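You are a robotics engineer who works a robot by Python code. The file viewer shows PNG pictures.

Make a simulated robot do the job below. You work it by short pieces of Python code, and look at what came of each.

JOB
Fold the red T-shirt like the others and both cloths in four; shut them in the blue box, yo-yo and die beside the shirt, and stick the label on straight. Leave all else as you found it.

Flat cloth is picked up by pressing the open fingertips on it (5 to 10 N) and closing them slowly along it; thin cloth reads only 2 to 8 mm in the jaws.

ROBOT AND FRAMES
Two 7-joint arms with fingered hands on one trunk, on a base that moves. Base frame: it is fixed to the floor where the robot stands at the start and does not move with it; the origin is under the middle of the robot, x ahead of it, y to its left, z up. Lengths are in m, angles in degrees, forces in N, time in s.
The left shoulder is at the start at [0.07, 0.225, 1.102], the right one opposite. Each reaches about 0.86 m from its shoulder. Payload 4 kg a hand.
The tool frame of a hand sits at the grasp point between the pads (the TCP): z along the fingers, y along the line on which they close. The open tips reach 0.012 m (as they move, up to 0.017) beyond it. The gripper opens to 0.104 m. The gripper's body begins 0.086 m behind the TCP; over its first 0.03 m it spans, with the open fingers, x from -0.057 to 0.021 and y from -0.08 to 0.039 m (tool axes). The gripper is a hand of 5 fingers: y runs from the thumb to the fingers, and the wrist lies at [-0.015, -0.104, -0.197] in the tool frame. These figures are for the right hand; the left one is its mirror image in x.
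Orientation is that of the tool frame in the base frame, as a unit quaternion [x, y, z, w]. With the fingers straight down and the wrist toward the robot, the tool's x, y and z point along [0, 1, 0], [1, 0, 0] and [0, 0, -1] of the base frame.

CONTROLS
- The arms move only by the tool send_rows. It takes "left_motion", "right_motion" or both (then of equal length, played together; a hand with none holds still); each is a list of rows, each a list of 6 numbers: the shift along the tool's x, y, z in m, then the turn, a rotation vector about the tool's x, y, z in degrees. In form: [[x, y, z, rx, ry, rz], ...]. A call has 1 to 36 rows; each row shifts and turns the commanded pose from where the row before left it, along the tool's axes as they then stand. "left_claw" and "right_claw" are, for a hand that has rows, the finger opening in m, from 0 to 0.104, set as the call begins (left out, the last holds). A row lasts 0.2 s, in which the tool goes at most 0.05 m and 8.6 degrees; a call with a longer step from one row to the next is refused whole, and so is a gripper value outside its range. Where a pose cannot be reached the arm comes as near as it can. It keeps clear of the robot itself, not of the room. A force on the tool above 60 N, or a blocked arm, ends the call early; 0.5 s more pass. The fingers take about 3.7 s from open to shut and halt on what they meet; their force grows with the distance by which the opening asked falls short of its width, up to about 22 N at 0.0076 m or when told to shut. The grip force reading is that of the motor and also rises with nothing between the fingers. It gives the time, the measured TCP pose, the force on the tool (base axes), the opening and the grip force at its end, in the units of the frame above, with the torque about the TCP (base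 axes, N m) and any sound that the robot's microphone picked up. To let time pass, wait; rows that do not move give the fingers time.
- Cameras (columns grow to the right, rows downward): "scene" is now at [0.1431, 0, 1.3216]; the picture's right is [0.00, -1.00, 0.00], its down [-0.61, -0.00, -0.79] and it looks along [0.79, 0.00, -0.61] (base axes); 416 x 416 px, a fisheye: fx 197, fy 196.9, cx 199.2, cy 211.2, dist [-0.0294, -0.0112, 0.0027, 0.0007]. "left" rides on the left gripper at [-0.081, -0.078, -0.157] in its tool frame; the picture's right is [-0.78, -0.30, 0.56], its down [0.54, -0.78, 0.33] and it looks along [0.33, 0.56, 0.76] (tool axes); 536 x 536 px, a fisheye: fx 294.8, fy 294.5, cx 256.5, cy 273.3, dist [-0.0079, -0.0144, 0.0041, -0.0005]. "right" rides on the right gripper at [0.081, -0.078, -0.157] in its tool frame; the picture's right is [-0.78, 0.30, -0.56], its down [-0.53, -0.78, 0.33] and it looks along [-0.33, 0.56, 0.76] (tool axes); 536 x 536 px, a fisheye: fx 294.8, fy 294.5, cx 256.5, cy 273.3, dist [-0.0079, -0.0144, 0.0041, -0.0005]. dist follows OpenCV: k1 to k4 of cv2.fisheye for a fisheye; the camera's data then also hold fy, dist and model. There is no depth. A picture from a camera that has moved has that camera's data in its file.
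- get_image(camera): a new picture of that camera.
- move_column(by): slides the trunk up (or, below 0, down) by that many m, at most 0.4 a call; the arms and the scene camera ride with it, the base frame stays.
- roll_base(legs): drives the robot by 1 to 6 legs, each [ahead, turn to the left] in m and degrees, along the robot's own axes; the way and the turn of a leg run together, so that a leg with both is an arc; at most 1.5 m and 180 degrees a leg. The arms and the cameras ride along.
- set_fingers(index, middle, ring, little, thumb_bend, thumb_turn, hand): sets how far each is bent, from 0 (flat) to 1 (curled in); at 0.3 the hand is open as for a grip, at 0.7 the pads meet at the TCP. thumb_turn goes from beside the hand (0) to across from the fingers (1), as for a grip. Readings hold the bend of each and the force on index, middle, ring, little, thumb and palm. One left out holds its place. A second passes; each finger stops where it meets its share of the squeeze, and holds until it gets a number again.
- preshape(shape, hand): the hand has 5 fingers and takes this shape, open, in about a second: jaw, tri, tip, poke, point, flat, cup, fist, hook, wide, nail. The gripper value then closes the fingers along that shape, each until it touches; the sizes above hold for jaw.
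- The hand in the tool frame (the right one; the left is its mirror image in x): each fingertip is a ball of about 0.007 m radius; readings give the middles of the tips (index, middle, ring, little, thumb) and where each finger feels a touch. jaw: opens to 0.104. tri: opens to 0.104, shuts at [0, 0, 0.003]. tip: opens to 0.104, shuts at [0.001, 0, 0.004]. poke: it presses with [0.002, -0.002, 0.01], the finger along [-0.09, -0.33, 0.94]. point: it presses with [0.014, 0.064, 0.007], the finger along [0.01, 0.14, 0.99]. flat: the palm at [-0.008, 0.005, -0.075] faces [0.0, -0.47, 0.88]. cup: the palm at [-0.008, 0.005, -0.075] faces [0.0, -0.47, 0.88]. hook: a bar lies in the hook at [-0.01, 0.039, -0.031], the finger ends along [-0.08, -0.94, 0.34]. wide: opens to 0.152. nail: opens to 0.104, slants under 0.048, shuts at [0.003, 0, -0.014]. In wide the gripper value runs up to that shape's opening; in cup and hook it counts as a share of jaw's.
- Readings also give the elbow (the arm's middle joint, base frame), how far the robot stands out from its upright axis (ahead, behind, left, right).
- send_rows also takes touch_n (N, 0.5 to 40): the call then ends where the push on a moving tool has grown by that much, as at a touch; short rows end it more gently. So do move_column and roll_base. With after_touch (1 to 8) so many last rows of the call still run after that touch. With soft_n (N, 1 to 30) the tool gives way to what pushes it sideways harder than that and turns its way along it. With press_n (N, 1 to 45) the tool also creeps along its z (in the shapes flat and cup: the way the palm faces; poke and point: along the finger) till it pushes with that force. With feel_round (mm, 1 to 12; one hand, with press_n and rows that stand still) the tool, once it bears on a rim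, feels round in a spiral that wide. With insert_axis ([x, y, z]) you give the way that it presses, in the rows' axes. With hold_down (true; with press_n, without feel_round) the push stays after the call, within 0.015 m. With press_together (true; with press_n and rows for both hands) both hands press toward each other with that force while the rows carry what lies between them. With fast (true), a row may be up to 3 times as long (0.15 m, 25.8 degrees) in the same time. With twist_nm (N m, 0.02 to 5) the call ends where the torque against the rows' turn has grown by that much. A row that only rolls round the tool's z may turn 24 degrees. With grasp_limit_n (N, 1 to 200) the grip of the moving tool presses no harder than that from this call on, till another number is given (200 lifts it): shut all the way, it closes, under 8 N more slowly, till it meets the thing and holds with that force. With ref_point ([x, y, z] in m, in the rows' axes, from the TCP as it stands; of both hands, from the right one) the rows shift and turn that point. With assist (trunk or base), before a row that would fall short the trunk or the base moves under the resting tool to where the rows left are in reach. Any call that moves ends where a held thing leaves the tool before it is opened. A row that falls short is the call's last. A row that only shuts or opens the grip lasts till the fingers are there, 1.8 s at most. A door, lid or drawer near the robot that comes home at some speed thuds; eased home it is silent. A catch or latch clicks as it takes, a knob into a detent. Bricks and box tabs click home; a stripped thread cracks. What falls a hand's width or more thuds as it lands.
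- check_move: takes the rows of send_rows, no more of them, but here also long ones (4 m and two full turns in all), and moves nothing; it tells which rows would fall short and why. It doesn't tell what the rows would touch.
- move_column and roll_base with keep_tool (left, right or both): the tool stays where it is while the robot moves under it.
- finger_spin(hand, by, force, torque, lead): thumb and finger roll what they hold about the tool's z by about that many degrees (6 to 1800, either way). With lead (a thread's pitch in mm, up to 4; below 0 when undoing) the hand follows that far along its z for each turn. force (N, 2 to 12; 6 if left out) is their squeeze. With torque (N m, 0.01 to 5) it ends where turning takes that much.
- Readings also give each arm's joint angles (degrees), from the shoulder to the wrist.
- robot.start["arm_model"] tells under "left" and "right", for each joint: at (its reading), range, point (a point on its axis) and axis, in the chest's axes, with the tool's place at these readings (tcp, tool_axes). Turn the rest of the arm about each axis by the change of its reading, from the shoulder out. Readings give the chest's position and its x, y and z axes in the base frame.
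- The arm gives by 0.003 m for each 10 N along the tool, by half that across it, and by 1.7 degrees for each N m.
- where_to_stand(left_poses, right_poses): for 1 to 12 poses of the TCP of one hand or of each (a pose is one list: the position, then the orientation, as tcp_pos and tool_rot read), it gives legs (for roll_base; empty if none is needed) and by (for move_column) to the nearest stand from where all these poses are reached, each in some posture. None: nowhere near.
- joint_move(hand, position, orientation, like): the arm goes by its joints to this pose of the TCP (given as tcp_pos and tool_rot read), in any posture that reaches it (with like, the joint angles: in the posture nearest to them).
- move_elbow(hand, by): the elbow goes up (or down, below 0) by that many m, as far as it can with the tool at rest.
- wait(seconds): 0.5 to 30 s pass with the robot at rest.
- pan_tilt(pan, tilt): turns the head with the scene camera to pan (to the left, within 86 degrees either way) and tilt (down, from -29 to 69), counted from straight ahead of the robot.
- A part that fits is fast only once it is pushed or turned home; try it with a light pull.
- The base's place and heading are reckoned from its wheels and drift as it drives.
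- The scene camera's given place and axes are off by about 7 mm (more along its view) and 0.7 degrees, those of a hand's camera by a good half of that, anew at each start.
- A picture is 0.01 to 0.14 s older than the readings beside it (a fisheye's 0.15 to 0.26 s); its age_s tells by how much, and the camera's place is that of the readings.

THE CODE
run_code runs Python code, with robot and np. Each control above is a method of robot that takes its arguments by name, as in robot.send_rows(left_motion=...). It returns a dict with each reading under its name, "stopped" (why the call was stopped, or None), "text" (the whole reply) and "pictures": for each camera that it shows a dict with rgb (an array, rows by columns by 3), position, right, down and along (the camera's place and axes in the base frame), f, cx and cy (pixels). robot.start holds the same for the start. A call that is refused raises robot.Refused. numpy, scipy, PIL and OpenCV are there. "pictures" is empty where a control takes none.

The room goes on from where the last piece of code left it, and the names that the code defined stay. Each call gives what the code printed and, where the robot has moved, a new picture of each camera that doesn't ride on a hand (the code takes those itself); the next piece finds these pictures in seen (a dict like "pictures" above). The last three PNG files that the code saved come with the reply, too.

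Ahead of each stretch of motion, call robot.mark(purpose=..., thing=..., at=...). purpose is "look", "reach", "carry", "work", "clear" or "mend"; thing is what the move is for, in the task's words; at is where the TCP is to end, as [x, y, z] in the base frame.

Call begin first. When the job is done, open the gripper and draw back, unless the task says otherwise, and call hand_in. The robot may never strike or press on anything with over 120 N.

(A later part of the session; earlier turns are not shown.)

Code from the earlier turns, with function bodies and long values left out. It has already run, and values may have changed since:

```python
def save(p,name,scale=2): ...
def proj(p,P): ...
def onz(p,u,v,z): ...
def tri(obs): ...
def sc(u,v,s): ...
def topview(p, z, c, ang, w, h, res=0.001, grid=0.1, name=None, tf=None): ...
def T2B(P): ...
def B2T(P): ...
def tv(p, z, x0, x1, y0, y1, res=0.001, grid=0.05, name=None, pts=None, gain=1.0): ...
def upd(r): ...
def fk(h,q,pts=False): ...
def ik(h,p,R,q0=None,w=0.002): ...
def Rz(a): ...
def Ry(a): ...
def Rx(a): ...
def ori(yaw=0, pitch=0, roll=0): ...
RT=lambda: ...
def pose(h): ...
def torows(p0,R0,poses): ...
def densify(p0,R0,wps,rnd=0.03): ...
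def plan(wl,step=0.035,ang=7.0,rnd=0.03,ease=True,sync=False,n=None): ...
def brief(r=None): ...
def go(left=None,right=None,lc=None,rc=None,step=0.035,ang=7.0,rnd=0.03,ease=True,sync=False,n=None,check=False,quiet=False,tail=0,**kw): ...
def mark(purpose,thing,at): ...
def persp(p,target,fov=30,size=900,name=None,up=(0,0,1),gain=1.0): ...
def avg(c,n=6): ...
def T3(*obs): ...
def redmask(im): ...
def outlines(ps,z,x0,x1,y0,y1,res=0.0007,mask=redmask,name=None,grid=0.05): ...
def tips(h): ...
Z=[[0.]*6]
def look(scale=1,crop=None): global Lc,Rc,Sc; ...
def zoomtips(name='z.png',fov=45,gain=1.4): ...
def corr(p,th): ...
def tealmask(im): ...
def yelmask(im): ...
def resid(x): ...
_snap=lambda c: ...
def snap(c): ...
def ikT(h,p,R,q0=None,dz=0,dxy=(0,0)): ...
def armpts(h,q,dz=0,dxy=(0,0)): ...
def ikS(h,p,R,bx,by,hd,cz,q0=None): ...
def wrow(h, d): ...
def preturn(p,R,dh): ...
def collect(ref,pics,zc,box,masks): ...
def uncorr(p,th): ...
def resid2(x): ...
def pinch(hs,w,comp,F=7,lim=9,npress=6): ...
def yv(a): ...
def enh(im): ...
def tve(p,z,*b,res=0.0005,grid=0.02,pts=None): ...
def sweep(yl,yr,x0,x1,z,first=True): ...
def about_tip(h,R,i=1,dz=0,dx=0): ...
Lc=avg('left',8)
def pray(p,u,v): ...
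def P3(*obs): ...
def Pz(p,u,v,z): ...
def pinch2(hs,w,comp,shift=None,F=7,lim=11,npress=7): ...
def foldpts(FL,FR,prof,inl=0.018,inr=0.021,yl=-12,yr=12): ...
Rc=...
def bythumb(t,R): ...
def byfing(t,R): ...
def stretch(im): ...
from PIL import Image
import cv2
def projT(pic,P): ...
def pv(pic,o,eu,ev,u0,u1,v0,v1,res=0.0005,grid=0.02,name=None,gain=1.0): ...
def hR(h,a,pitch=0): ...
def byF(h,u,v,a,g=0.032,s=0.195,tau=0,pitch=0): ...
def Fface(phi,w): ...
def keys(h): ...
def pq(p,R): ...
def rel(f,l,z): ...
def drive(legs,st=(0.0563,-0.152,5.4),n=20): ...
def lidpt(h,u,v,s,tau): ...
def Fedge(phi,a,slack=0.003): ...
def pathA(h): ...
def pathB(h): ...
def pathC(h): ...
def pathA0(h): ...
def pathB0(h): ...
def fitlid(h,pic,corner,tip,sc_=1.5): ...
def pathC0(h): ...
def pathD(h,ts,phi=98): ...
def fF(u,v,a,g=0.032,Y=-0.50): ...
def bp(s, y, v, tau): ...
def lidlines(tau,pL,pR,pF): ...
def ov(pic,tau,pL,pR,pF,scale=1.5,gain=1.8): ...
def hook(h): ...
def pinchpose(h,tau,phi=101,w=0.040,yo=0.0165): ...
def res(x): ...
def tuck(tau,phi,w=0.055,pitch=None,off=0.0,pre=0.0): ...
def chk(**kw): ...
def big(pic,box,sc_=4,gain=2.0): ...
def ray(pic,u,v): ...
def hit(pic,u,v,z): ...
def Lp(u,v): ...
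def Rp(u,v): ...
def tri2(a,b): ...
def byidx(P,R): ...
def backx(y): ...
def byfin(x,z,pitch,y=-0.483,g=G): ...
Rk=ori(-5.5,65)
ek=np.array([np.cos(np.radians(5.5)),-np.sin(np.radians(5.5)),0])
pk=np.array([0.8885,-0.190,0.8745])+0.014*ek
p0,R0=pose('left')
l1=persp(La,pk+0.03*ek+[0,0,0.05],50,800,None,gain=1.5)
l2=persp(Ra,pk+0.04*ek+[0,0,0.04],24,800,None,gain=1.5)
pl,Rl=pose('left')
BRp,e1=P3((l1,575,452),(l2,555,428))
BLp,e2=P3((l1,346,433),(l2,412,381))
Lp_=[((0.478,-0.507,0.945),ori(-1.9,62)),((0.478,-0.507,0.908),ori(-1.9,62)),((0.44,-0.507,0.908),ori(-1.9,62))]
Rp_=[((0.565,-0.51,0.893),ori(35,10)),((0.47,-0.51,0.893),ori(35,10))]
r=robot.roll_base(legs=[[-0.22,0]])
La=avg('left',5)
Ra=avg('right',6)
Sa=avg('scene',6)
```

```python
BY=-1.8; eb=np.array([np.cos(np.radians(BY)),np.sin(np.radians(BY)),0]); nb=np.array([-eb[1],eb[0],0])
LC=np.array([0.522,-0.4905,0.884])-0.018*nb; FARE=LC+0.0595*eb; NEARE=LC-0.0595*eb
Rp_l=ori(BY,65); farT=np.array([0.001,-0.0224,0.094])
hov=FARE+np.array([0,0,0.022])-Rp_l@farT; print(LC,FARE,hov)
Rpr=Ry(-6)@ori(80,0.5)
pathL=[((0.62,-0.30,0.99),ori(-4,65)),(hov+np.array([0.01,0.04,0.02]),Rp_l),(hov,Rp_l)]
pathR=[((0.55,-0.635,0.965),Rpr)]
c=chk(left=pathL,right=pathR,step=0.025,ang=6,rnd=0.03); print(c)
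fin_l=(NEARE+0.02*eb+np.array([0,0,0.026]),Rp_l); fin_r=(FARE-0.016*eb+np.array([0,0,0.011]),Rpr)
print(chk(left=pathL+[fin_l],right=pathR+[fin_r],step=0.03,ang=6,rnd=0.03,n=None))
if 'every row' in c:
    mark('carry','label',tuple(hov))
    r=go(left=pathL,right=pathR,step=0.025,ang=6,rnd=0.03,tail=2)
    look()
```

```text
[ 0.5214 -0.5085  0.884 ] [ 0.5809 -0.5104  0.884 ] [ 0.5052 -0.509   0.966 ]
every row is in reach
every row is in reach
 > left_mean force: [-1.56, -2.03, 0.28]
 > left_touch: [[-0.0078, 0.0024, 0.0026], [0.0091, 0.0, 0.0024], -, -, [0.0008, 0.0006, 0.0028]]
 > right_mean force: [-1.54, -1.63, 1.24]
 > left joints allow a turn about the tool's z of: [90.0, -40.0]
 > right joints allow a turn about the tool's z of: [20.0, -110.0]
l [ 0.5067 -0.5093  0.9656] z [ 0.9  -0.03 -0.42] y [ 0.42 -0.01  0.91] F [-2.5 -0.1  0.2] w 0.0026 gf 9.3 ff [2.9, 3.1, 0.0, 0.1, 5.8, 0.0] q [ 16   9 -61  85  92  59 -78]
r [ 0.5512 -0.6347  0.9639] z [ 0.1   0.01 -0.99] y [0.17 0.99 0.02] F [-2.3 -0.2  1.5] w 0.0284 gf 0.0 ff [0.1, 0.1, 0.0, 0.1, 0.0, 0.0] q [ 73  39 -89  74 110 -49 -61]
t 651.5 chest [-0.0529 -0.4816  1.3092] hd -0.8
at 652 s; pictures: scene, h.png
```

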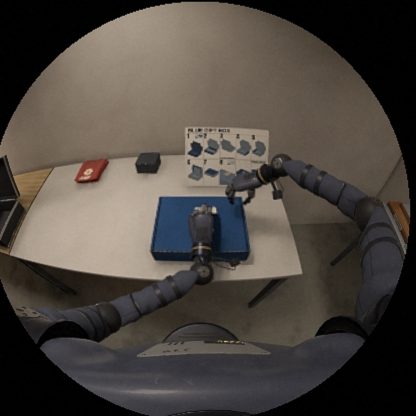

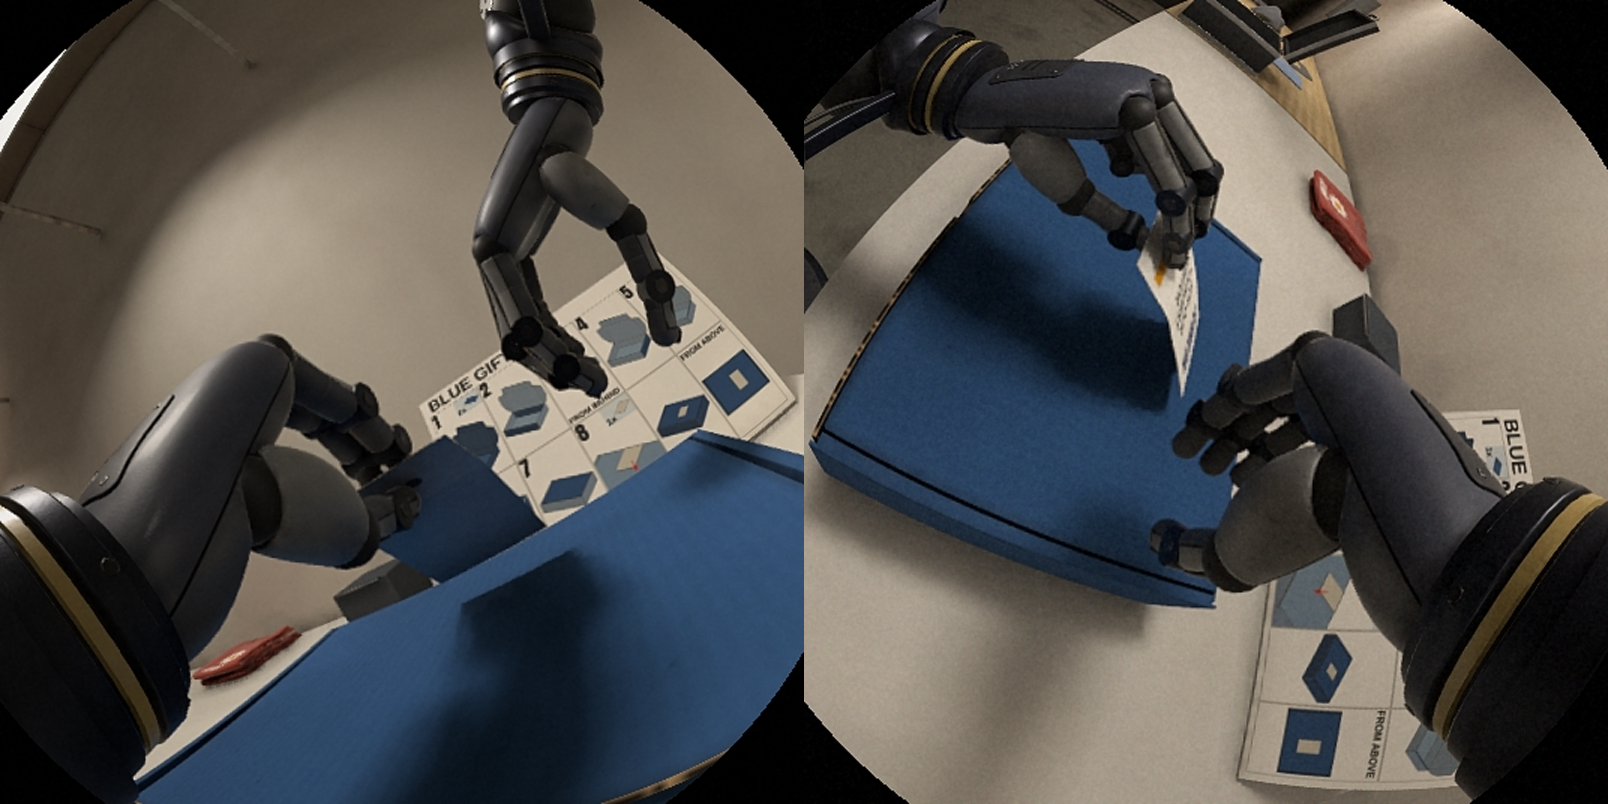

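```python
La=avg('left',8); Ra=avg('right',8); Sa=avg('scene',8)
tg=np.array([0.535,-0.51,0.94])
l1=persp(La,tg,36,900,None,gain=2.2); l2=persp(Ra,tg,40,900,None,gain=1.6)
Image.fromarray(np.hstack([np.clip(x['rgb'],0,255).astype(np.uint8) for x in (l1,l2)])).save('a.png')
c=persp(Ra,(0.90,-0.77,0.86),24,900,'b.png',gain=1.4)
```

```text
at 652 s; pictures: a.png, b.png
```

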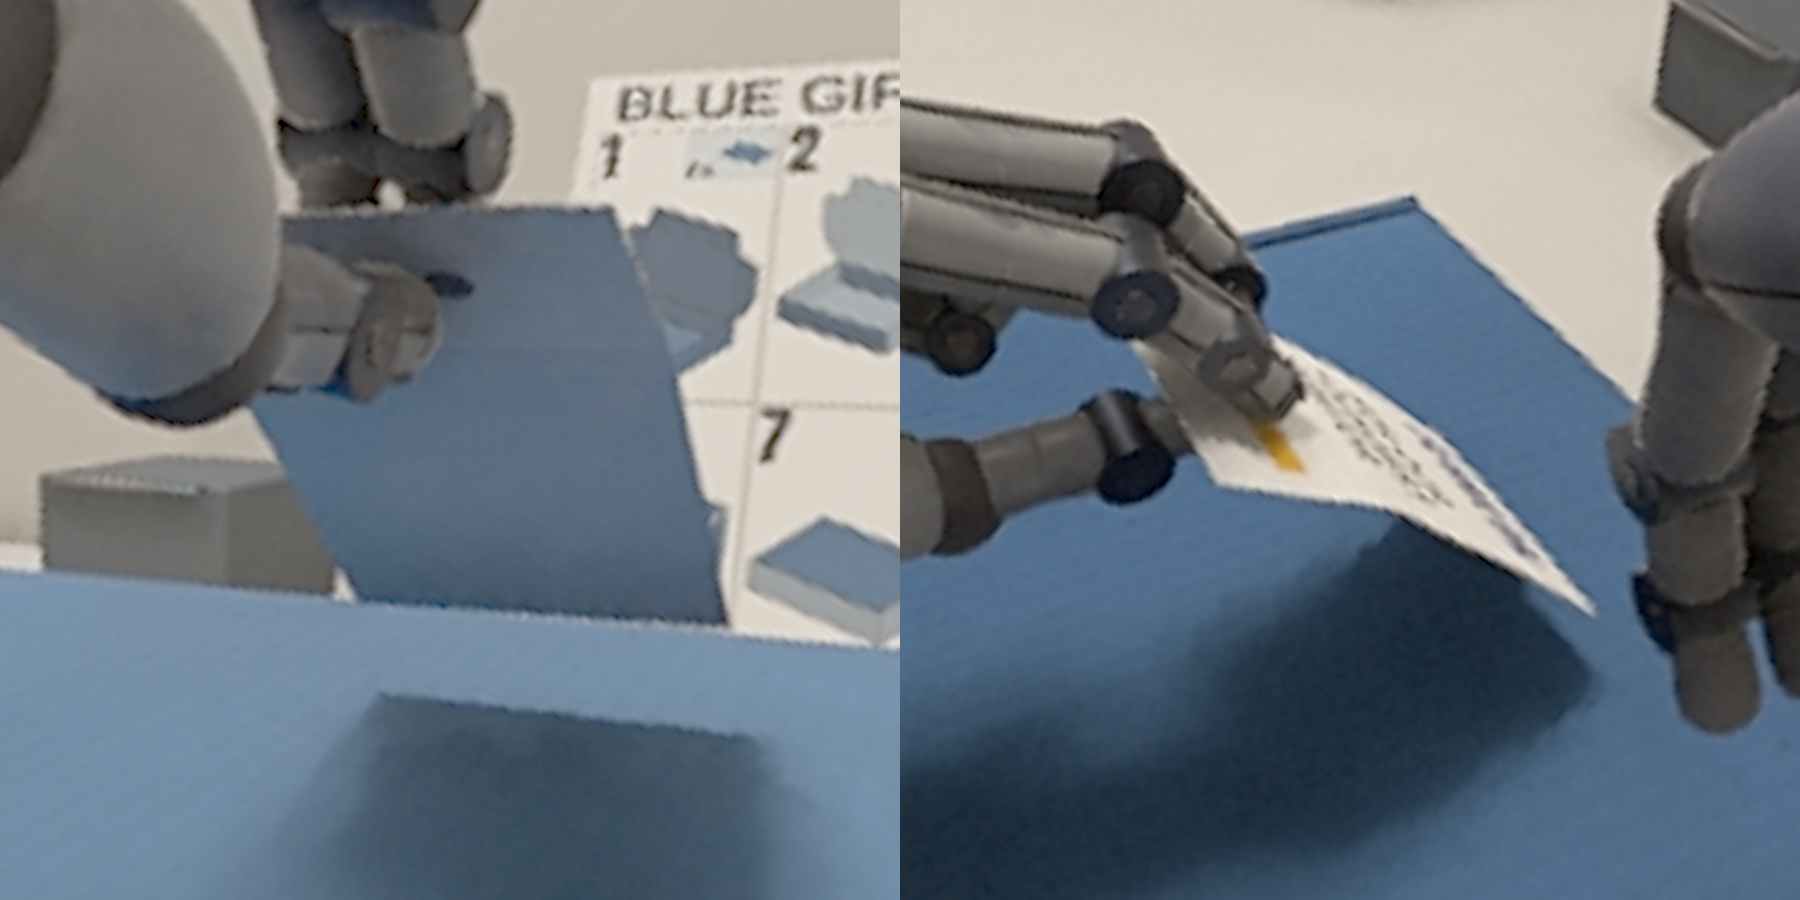

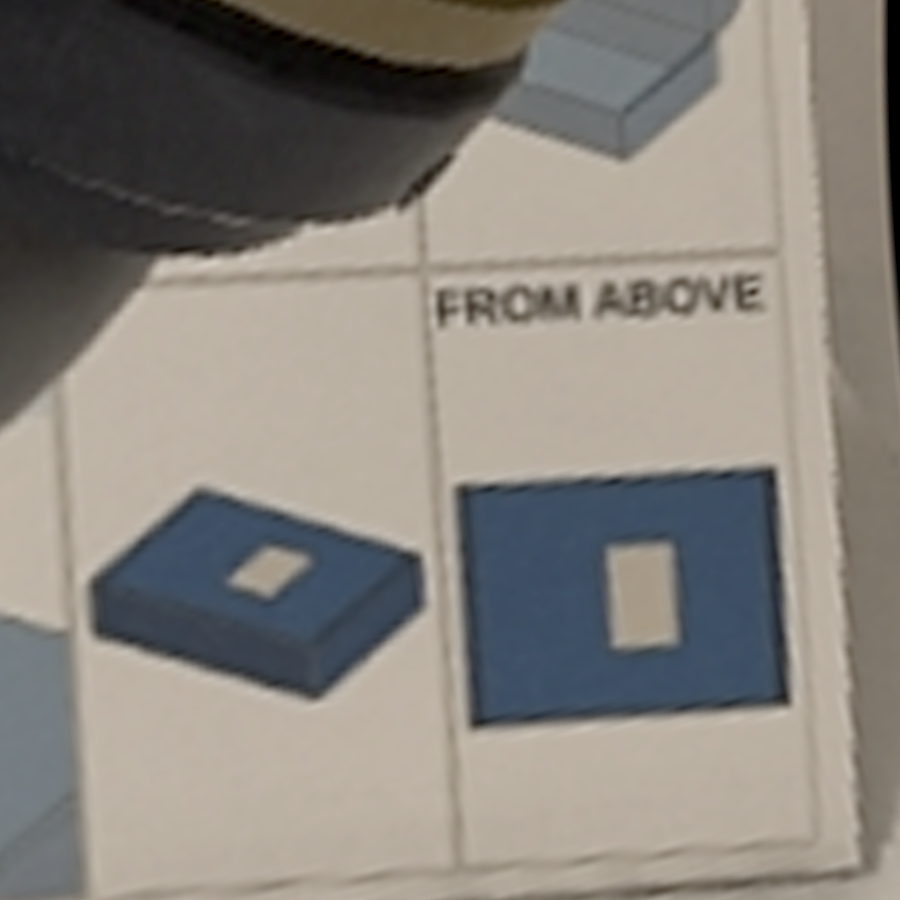

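```python
NR,e=P3((l1,612,208),(l2,318,486)); print('NR',NR,e)
FRr,e=P3((l1,728,626),(l2,694,616)); print('FR',FRr,e)
for zz in np.arange(0.900,0.912,0.002):
    q=Pz(l1,357,601,zz); print(round(zz,3),q,np.linalg.norm(q-FRr).round(4),np.degrees(np.arctan2(-(q-FRr)[0],(q-FRr)[1])).round(1))
d=FRr-NR; print('right edge heading',np.degrees(np.arctan2(d[1],d[0])),np.linalg.norm(d), 'lateral', d@nb, d@eb)
print('offset of right edge from target',(NR-LC)@nb+0.039,(FRr-LC)@nb+0.039,'far along',(FRr-FARE)@eb)
for zz in (0.882,0.884,0.886):
    a_=Pz(l1,383,692,zz); b_=Pz(l1,757,740,zz); print('shadow',a_,b_,np.degrees(np.arctan2(-(a_-b_)[0],(a_-b_)[1])), Pz(l2,690,680,zz))
H=cv2.getPerspectiveTransform(np.float32([(458,487),(776,467),(791,705),(473,727)]),np.float32([(-0.18,0.1325),(0.18,0.1325),(0.18,-0.1325),(-0.18,-0.1325)]))
q=cv2.perspectiveTransform(np.float32([[(605,544),(675,540),(682,647),(612,651)]]),H)[0]; print(q.mean(0))
pl,Rl=pose('left'); print(Rl.T@(NR-pl),Rl.T@(FRr-pl))
```

```text
NR [ 0.4908 -0.5466  0.9746] [0.0002, 0.0002]
FR [ 0.5778 -0.5493  0.9044] [0.0007, 0.0007]
0.9 [ 0.5952 -0.4671  0.9   ] 0.0841 -12.0
0.902 [ 0.5867 -0.4709  0.902 ] 0.0789 -6.5
0.904 [ 0.5781 -0.4746  0.904 ] 0.0747 -0.2
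0.906 [ 0.5696 -0.4784  0.906 ] 0.0714 6.6
0.908 [ 0.561  -0.4821  0.908 ] 0.0694 14.0
0.91 [ 0.5525 -0.4858  0.91  ] 0.0686 21.7
0.912 [ 0.5439 -0.4896  0.912 ] 0.0691 29.6
right edge heading -1.7775743441428067 0.11182276154701241 lateral 3.406832680964928e-05 0.08704187980132956
offset of right edge from target -5.233371975508355e-05 -1.8265392945429615e-05 far along -0.0018805812977981734
shadow [ 0.5904 -0.475   0.882 ] [ 0.5841 -0.5536  0.882 ] -4.582612973959413 [ 0.5791 -0.5509  0.882 ]
shadow [ 0.5839 -0.4778  0.884 ] [ 0.5777 -0.5544  0.884 ] -4.627429806720687 [ 0.5779 -0.5522  0.884 ]
shadow [ 0.5774 -0.4805  0.886 ] [ 0.5713 -0.5552  0.886 ] -4.66841333600867 [ 0.5767 -0.5535  0.886 ]
[ 0.0208 -0.0003]
[-0.0378  0.0018 -0.017 ] [-0.0374 -0.0248  0.0916]
at 652 s; pictures: none, as the robot has not moved
```

```python
a_=Pz(l1,5,572,0.885); b_=Pz(l1,895,650,0.885); print(a_,b_,np.degrees(np.arctan2(-(a_-b_)[0],(a_-b_)[1])))
I1=pv(La,(0,0,0.884),(0,1,0),(1,0,0),-0.42,-0.62,0.50,0.68,0.0003,0.02,None,2.2)
I2=pv(Ra,(0,0,0.884),(0,1,0),(1,0,0),-0.42,-0.62,0.50,0.68,0.0003,0.02,None,2.2)
I3=pv(Sa,(0,0,0.905),(0,1,0),(1,0,0),-0.42,-0.62,0.50,0.68,0.0003,0.02,None,1.3)
Image.fromarray(np.hstack([np.array(I1),np.array(I2),np.array(I3)])).save('a.png')
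l2b=persp(Ra,(0.56,-0.51,0.92),22,900,'b.png',gain=1.2)
```

```text
[ 0.6614 -0.3249  0.885 ] [ 0.6522 -0.5758  0.885 ] -2.0999805357787724
at 652 s; pictures: a.png, b.png
```

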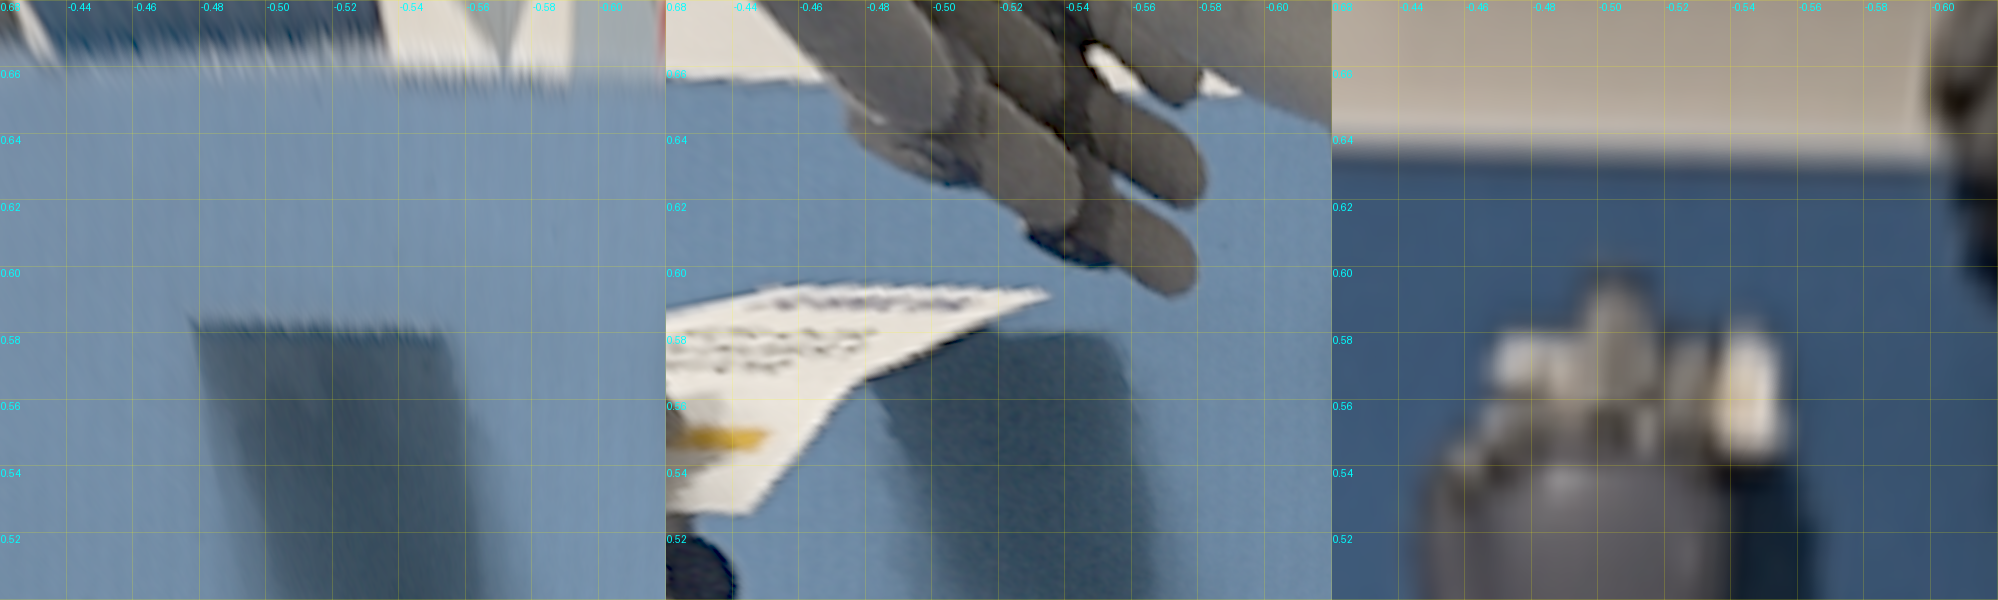

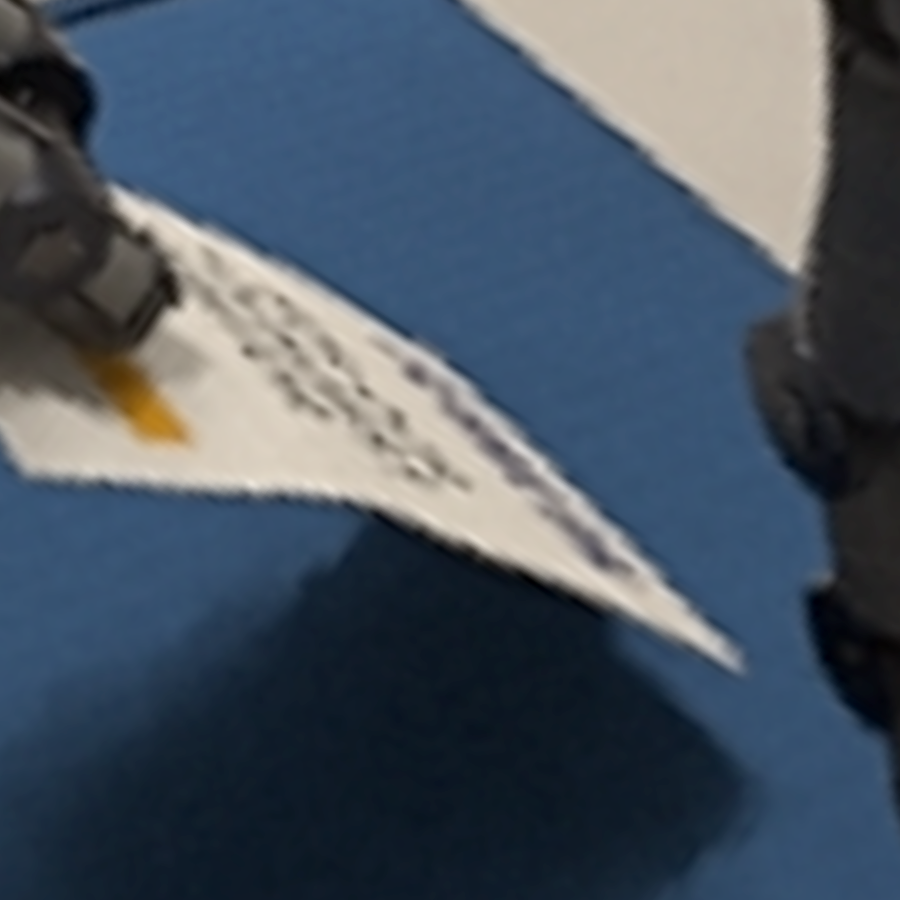

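```python
for uv in ((410,335),(425,345),(440,358)):
    q,e=P3((l1,357,601),(l2b,*uv)); print(q,e,np.linalg.norm(q-FRr).round(4),np.degrees(np.arctan2(-(q-FRr)[0],(q-FRr)[1])).round(1))
q,e=P3((l1,728,626),(l2b,746,673)); print(q,e)
K,e=P3((l1,668,352),(l2b,365,503)); print('kink',K,e,np.linalg.norm(K-NR),np.linalg.norm(K-FRr),(K-LC)@nb+0.039)
```

```text
[ 0.5778 -0.4732  0.9054] [0.002, 0.002] 0.0761 -0.0
[ 0.5796 -0.4734  0.9042] [0.0008, 0.0008] 0.0759 -1.4
[ 0.5811 -0.4738  0.9029] [0.0006, 0.0006] 0.0756 -2.5
[ 0.5783 -0.5493  0.9041] [0.0009, 0.0009]
kink [ 0.5255 -0.5473  0.956 ] [0.0006, 0.0006] 0.039376896779710804 0.07349727886119321 0.0003379650279999244
at 652 s; pictures: none, as the robot has not moved
```

```python
o,d=ray(Ra,*(np.array([1053-804,207])/1.5)); t=(-0.512-o[1])/d[1]; print('thumb base',o+t*d-pl)
o,d=ray(Ra,*(np.array([1123-804,250])/1.5)); t=(-0.516-o[1])/d[1]; print('thumb IP',o+t*d-pl)
FE=np.array([0.5795,-0.5095-0.0018,0.884])
def lay(h,pitch):
    R=ori(BY,pitch); dd=np.sqrt(0.0925**2-h**2)
    return (FE-dd*eb+np.array([0,0,h])-R@np.array([0,0.001,0.003]),R)
pathL=[lay(0.0605,65),lay(0.05,65),lay(0.04,64),lay(0.031,62)]
print([p for p,_ in pathL])
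pathR=[(FE-0.022*eb+np.array([0,-0.03,0.075]),Rpr)]
c=chk(left=pathL,right=pathR,step=0.008,ang=3,rnd=0.005); print(c)
if 'every row' in c:
    mark('work','label',tuple(pathL[-1][0]))
    r=go(left=pathL,step=0.005,ang=3,rnd=0.005,tail=1)
    La=avg('left',4); Ra=avg('right',6)
    l2=persp(Ra,(0.53,-0.51,0.90),40,900,'a.png',gain=1.4)
    pv(Ra,(0,0,0.884),(0,1,0),(1,0,0),-0.42,-0.62,0.44,0.68,0.0003,0.02,'b.png',1.6)
```

```text
thumb base [-0.0628 -0.0027 -0.0196]
thumb IP [-0.0167 -0.0067 -0.0147]
[array([ 0.5064, -0.509 ,  0.9449]), array([ 0.4986, -0.5088,  0.9344]), array([ 0.493 , -0.5086,  0.9244]), array([ 0.4893, -0.5085,  0.9155])]
every row is in reach
 > left_touch: [[-0.0081, 0.0018, 0.003], [0.0089, 0.0013, 0.003], -, -, [0.0011, 0.0006, 0.0028]]
 > left joints allow a turn about the tool's z of: [90.0, -40.0]
l [ 0.4896 -0.5081  0.9147] z [ 0.88 -0.02 -0.47] y [ 0.47 -0.01  0.88] F [-2.7 -1.   0.2] w 0.0026 gf 8.6 ff [2.9, 3.2, 0.1, 0.1, 5.9, 0.1] q [ 14   8 -62  79  89  61 -72]
r [ 0.5512 -0.6347  0.9638] z [ 0.1   0.01 -0.99] y [0.17 0.98 0.02] F [-2.2 -0.3  1.5] w 0.0284 gf 0.1 ff [0.0, 0.0, 0.0, 0.0, 0.0, 0.0] q [ 73  39 -89  74 110 -49 -61]
t 654.4 chest [-0.0528 -0.4817  1.3092] hd -0.8
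at 654 s; pictures: scene, a.png, b.png
```

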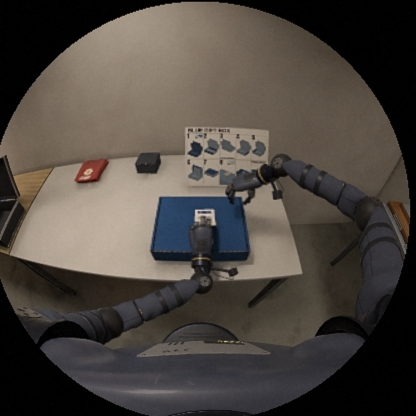

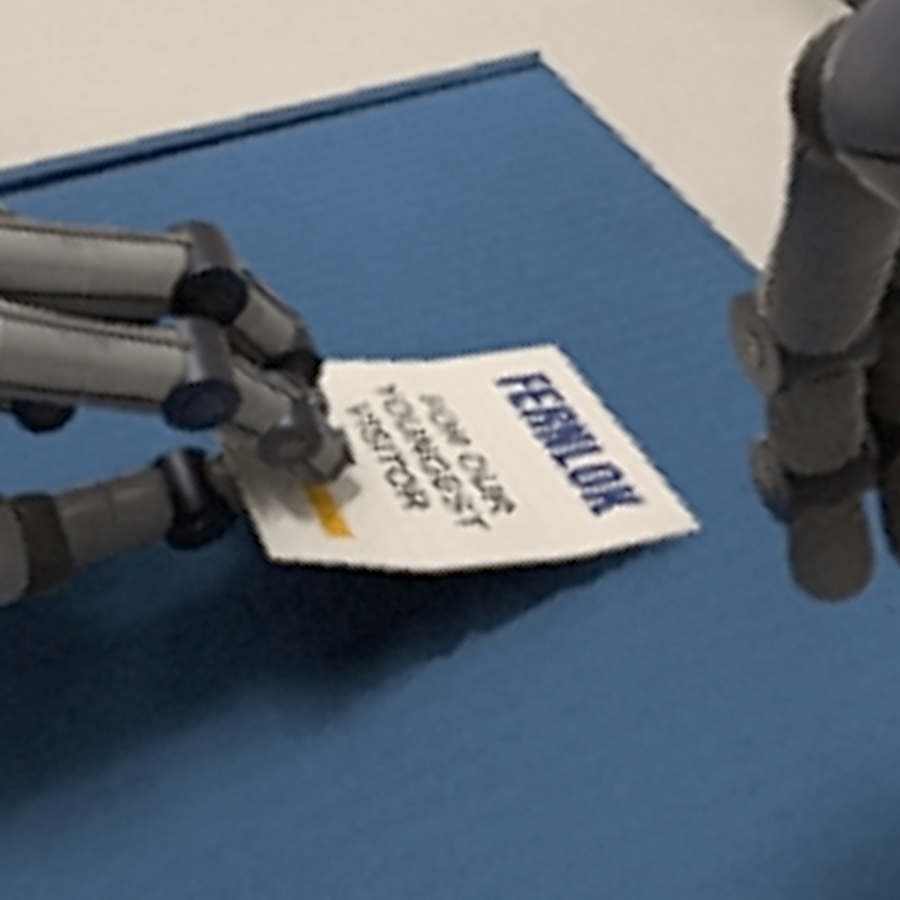

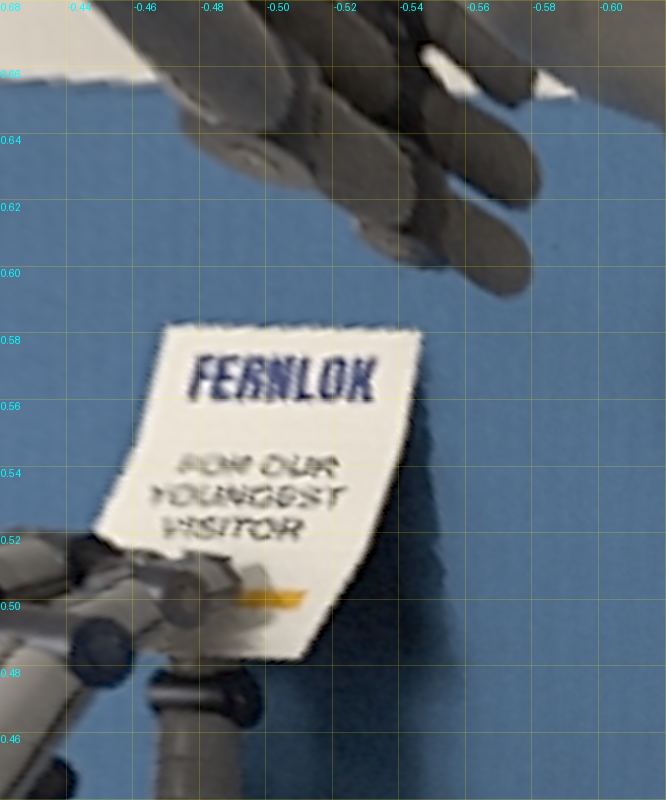

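```python
pa=np.array([0.564,-0.5085,0.896])
pathR=[(pa+np.array([0,-0.035,0.055]),Rpr),(pa+np.array([0,0,0.03]),Rpr),(pa+np.array([0,0,0.009]),Rpr)]
c=chk(right=pathR+[(pa-[0,0,0.003],Rpr)],step=0.02,rnd=0.015); print(c)
if 'every row' in c:
    mark('work','label',tuple(pa))
    r=go(right=pathR,step=0.02,rnd=0.015,quiet=True)
    r=robot.send_rows(right_motion=Z*7,press_n=6); upd(r); brief(r); print(r['stopped'])
    print(tips('right'))
    look()
    l1=persp(Lc,(0.53,-0.51,0.90),40,800,None,gain=1.8); l2=persp(Rc,(0.53,-0.51,0.90),55,800,None,gain=1.5)
    Image.fromarray(np.hstack([np.clip(x['rgb'],0,255).astype(np.uint8) for x in (l1,l2)])).save('h.png')
```

```text
every row is in reach
 > left_mean force: [-1.76, -3.12, -0.28]
 > left_touch: [[-0.0097, 0.0006, 0.0028], [0.0082, 0.0004, 0.002], -, -, [0.0005, 0.0009, 0.0018]]
 > right_mean force: [-0.94, -0.84, 2.36]
 > right joints allow a turn about the tool's z of: [10.0, -40.0]
l [ 0.4898 -0.5082  0.9149] z [ 0.88 -0.02 -0.47] y [ 0.47 -0.01  0.88] F [-3.4 -1.  -0.4] w 0.0012 gf 9.1 ff [3.0, 3.3, 0.1, 0.1, 6.0, 0.0] q [ 14   8 -62  79  89  61 -72]
r [ 0.5648 -0.5089  0.8992] z [ 0.11  0.01 -0.99] y [0.17 0.98 0.03] F [-0.9  0.2  2.6] w 0.0284 gf 0.0 ff [0.0, 0.0, 0.0, 0.0, 0.0, 0.0] q [ 68  19 -91  60 104 -41 -56]
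t 658.5 chest [-0.0528 -0.4816  1.3091] hd -0.8
None
[[ 0.563  -0.4858  0.8951]
 [ 0.5794 -0.4893  0.8969]
 [ 0.5949 -0.4914  0.902 ]
 [ 0.6097 -0.4921  0.9157]
 [ 0.5603 -0.5312  0.8958]]
at 659 s; pictures: scene, h.png
```

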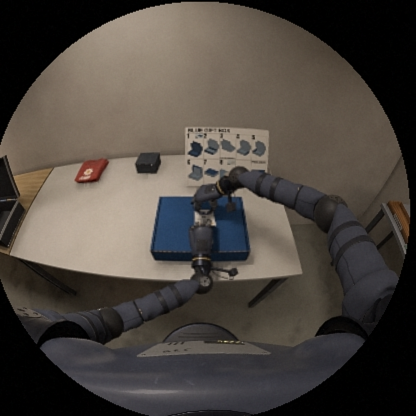

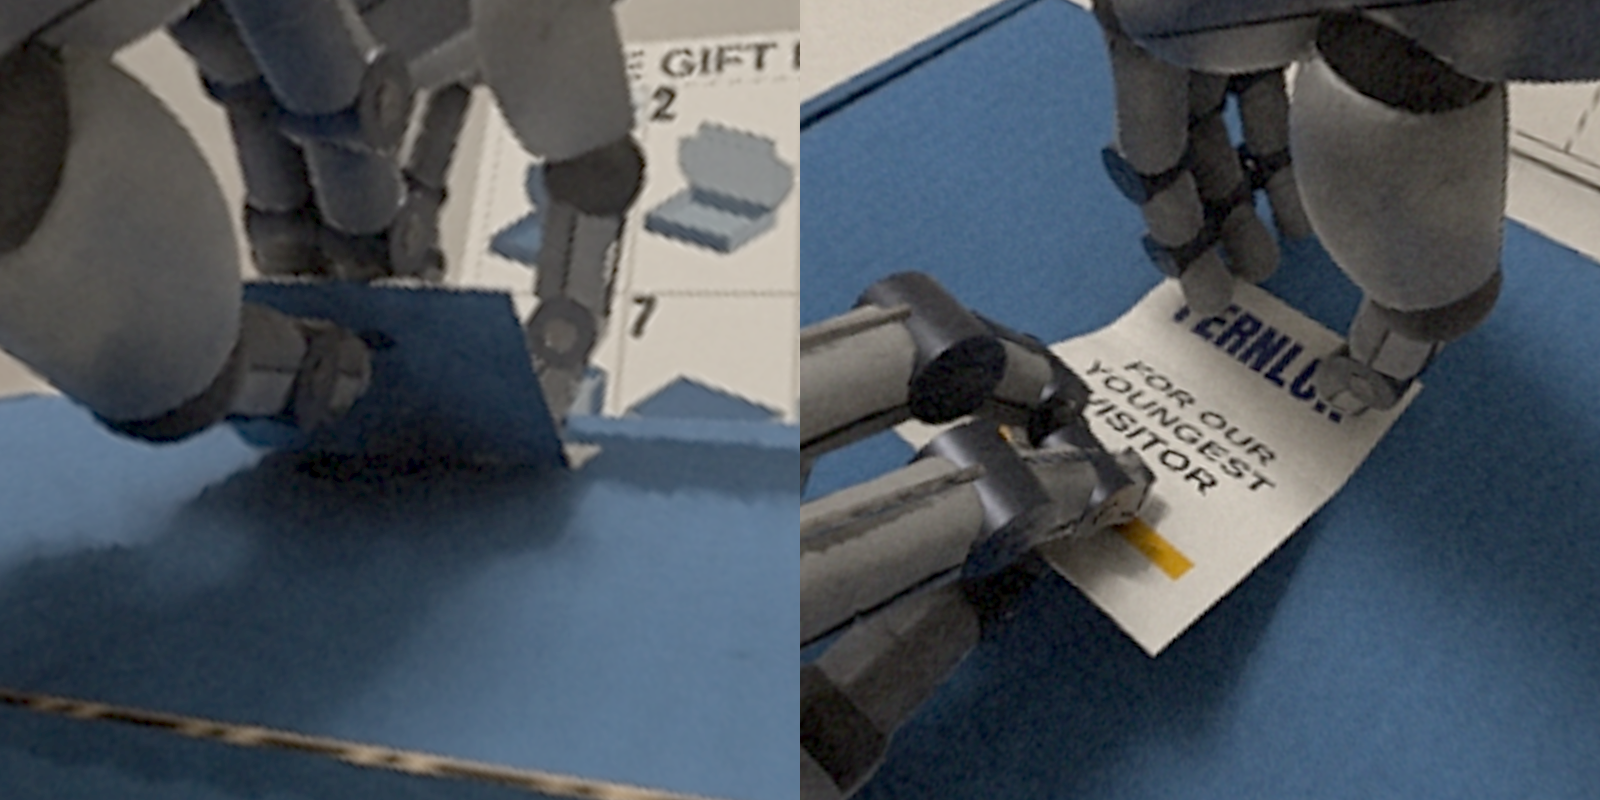

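```python
r=robot.send_rows(right_motion=[wrow('right',np.array([0,0,-0.003]))]+Z*7,press_n=6); upd(r); brief(r); print(r['stopped'])
print(tips('right'))
```

```text
> left_mean force: [-1.53, -2.88, -0.58]
 > left_touch: [[-0.0096, 0.0015, 0.0032], [0.0087, 0.0013, 0.0015], -, -, [-0.0002, 0.0001, 0.0022]]
 > right_mean force: [-0.99, -0.18, 6.0]
 > right_touch: [[0.01, 0.0229, 0.0125], -, -, -, -]
 > right joints allow a turn about the tool's z of: [10.0, -40.0]
l [ 0.4898 -0.5081  0.915 ] z [ 0.88 -0.02 -0.47] y [ 0.47 -0.01  0.88] F [-3.1 -0.8 -0.5] w 0.0012 gf 9.1 ff [3.4, 3.2, 0.1, 0.1, 6.1, 0.1] q [ 14   8 -62  79  89  61 -72]
r [ 0.5652 -0.5077  0.8975] z [ 0.11  0.01 -0.99] y [0.17 0.98 0.03] F [-0.6  1.   5.4] w 0.0316 gf 0.1 ff [3.1, 0.0, 0.0, 0.0, 0.1, 0.1] q [ 68  19 -91  59 104 -41 -57]
t 660.6 chest [-0.0531 -0.4816  1.3091] hd -0.8
None
[[ 0.5634 -0.4847  0.8935]
 [ 0.5797 -0.4881  0.8953]
 [ 0.5953 -0.4902  0.9004]
 [ 0.6101 -0.4909  0.9141]
 [ 0.5604 -0.5301  0.8945]]
at 661 s; pictures: scene
```

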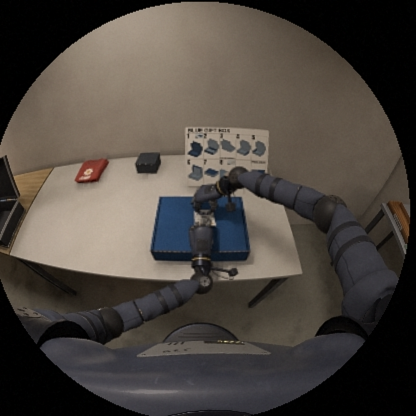

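```python
p0,R0=pose('left')
pathL=[(p0-0.05*eb+np.array([0,0,0.002]),R0)]
print(chk(left=pathL,step=0.008))
mark('clear','label',tuple(pathL[-1][0]))
r=robot.send_rows(left_motion=Z*1,left_claw=0.014); upd(r); brief(r)
r=go(left=pathL,step=0.007,tail=1)
look()
l1=persp(Lc,(0.50,-0.51,0.90),40,800,None,gain=1.8); l2=persp(Rc,(0.51,-0.51,0.90),60,800,None,gain=1.5)
Image.fromarray(np.hstack([np.clip(x['rgb'],0,255).astype(np.uint8) for x in (l1,l2)])).save('h.png')
```

```text
every row is in reach
 > left_mean force: [-1.73, -3.6, -0.04]
 > left_touch: [-, -, -, -, [0.0002, -0.0118, 0.0043]]
 > right_mean force: [-1.69, 1.2, 5.54]
 > right_touch: [-, -, -, -, [0.0036, -0.0264, 0.0119]]
 > left joints allow a turn about the tool's z of: [90.0, -40.0]
l [ 0.4894 -0.5081  0.9151] z [ 0.88 -0.02 -0.47] y [ 0.47 -0.01  0.88] F [-3.9 -1.6  0.2] w 0.0154 gf 0.1 ff [0.1, 0.0, 0.0, 0.0, 1.0, 0.0] q [ 14   8 -62  79  89  61 -72]
r [ 0.5642 -0.508   0.8979] z [ 0.11  0.01 -0.99] y [0.17 0.98 0.03] F [-0.1  3.   5.8] w 0.0287 gf 0.1 ff [0.1, 0.1, 0.0, 0.0, 3.3, 0.0] q [ 68  19 -91  60 104 -41 -56]
t 662.1 chest [-0.0533 -0.4814  1.3091] hd -0.8
 > right_touch: [-, -, -, -, [0.0024, -0.0258, 0.012]]
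 > left joints allow a turn about the tool's z of: [100.0, -50.0]
l [ 0.4401 -0.5062  0.9166] z [ 0.89 -0.02 -0.46] y [ 0.46 -0.01  0.89] F [-1.  -0.7 -0.5] w 0.0148 gf 0.1 ff [0.0, 0.1, 0.0, 0.1, 0.1, 0.1] q [  9  10 -65  86  87  64 -75]
r [ 0.5643 -0.5084  0.8979] z [ 0.11  0.01 -0.99] y [0.17 0.98 0.03] F [-2.7  0.7  5.5] w 0.0304 gf 0.1 ff [0.1, 0.1, 0.1, 0.0, 3.5, 0.0] q [ 68  19 -91  59 104 -41 -56]
t 665.4 chest [-0.0535 -0.4816  1.3093] hd -0.8
at 665 s; pictures: scene, h.png
```

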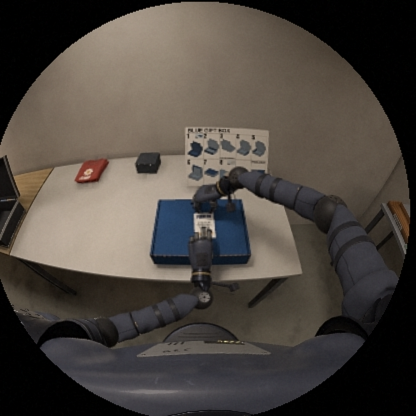

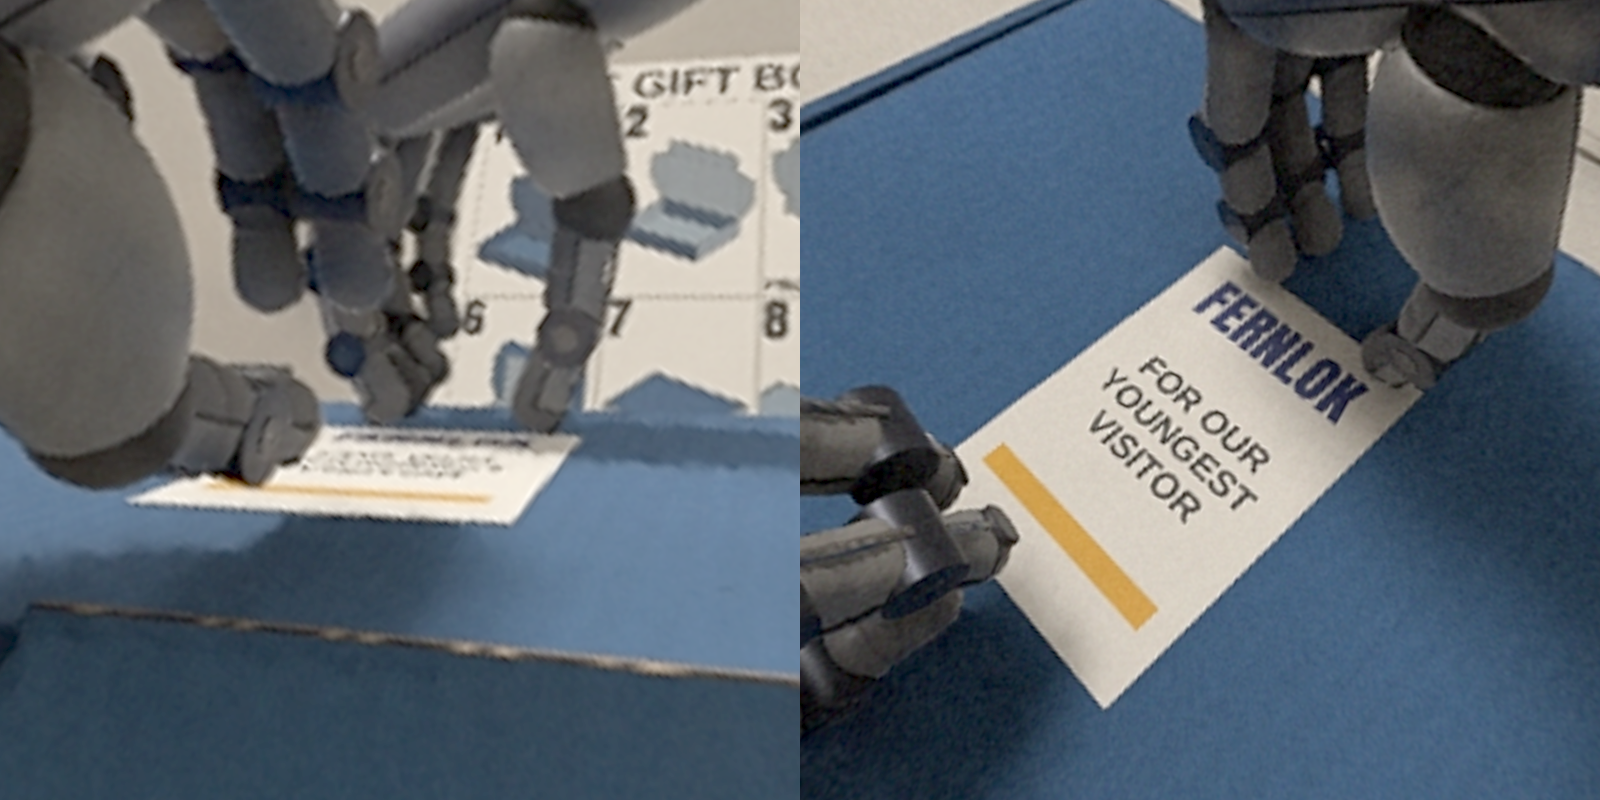

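```python
Ra=avg('right',6); Sa=avg('scene',8)
pv(Ra,(0,0,0.8855),(0,1,0),(1,0,0),-0.28,-0.70,0.34,0.68,0.0004,0.02,'a.png',1.8)
pv(Sa,(0,0,0.8855),(0,1,0),(1,0,0),-0.28,-0.70,0.34,0.68,0.0004,0.02,'b.png',1.8)
```

```text
at 665 s; pictures: a.png, b.png
```

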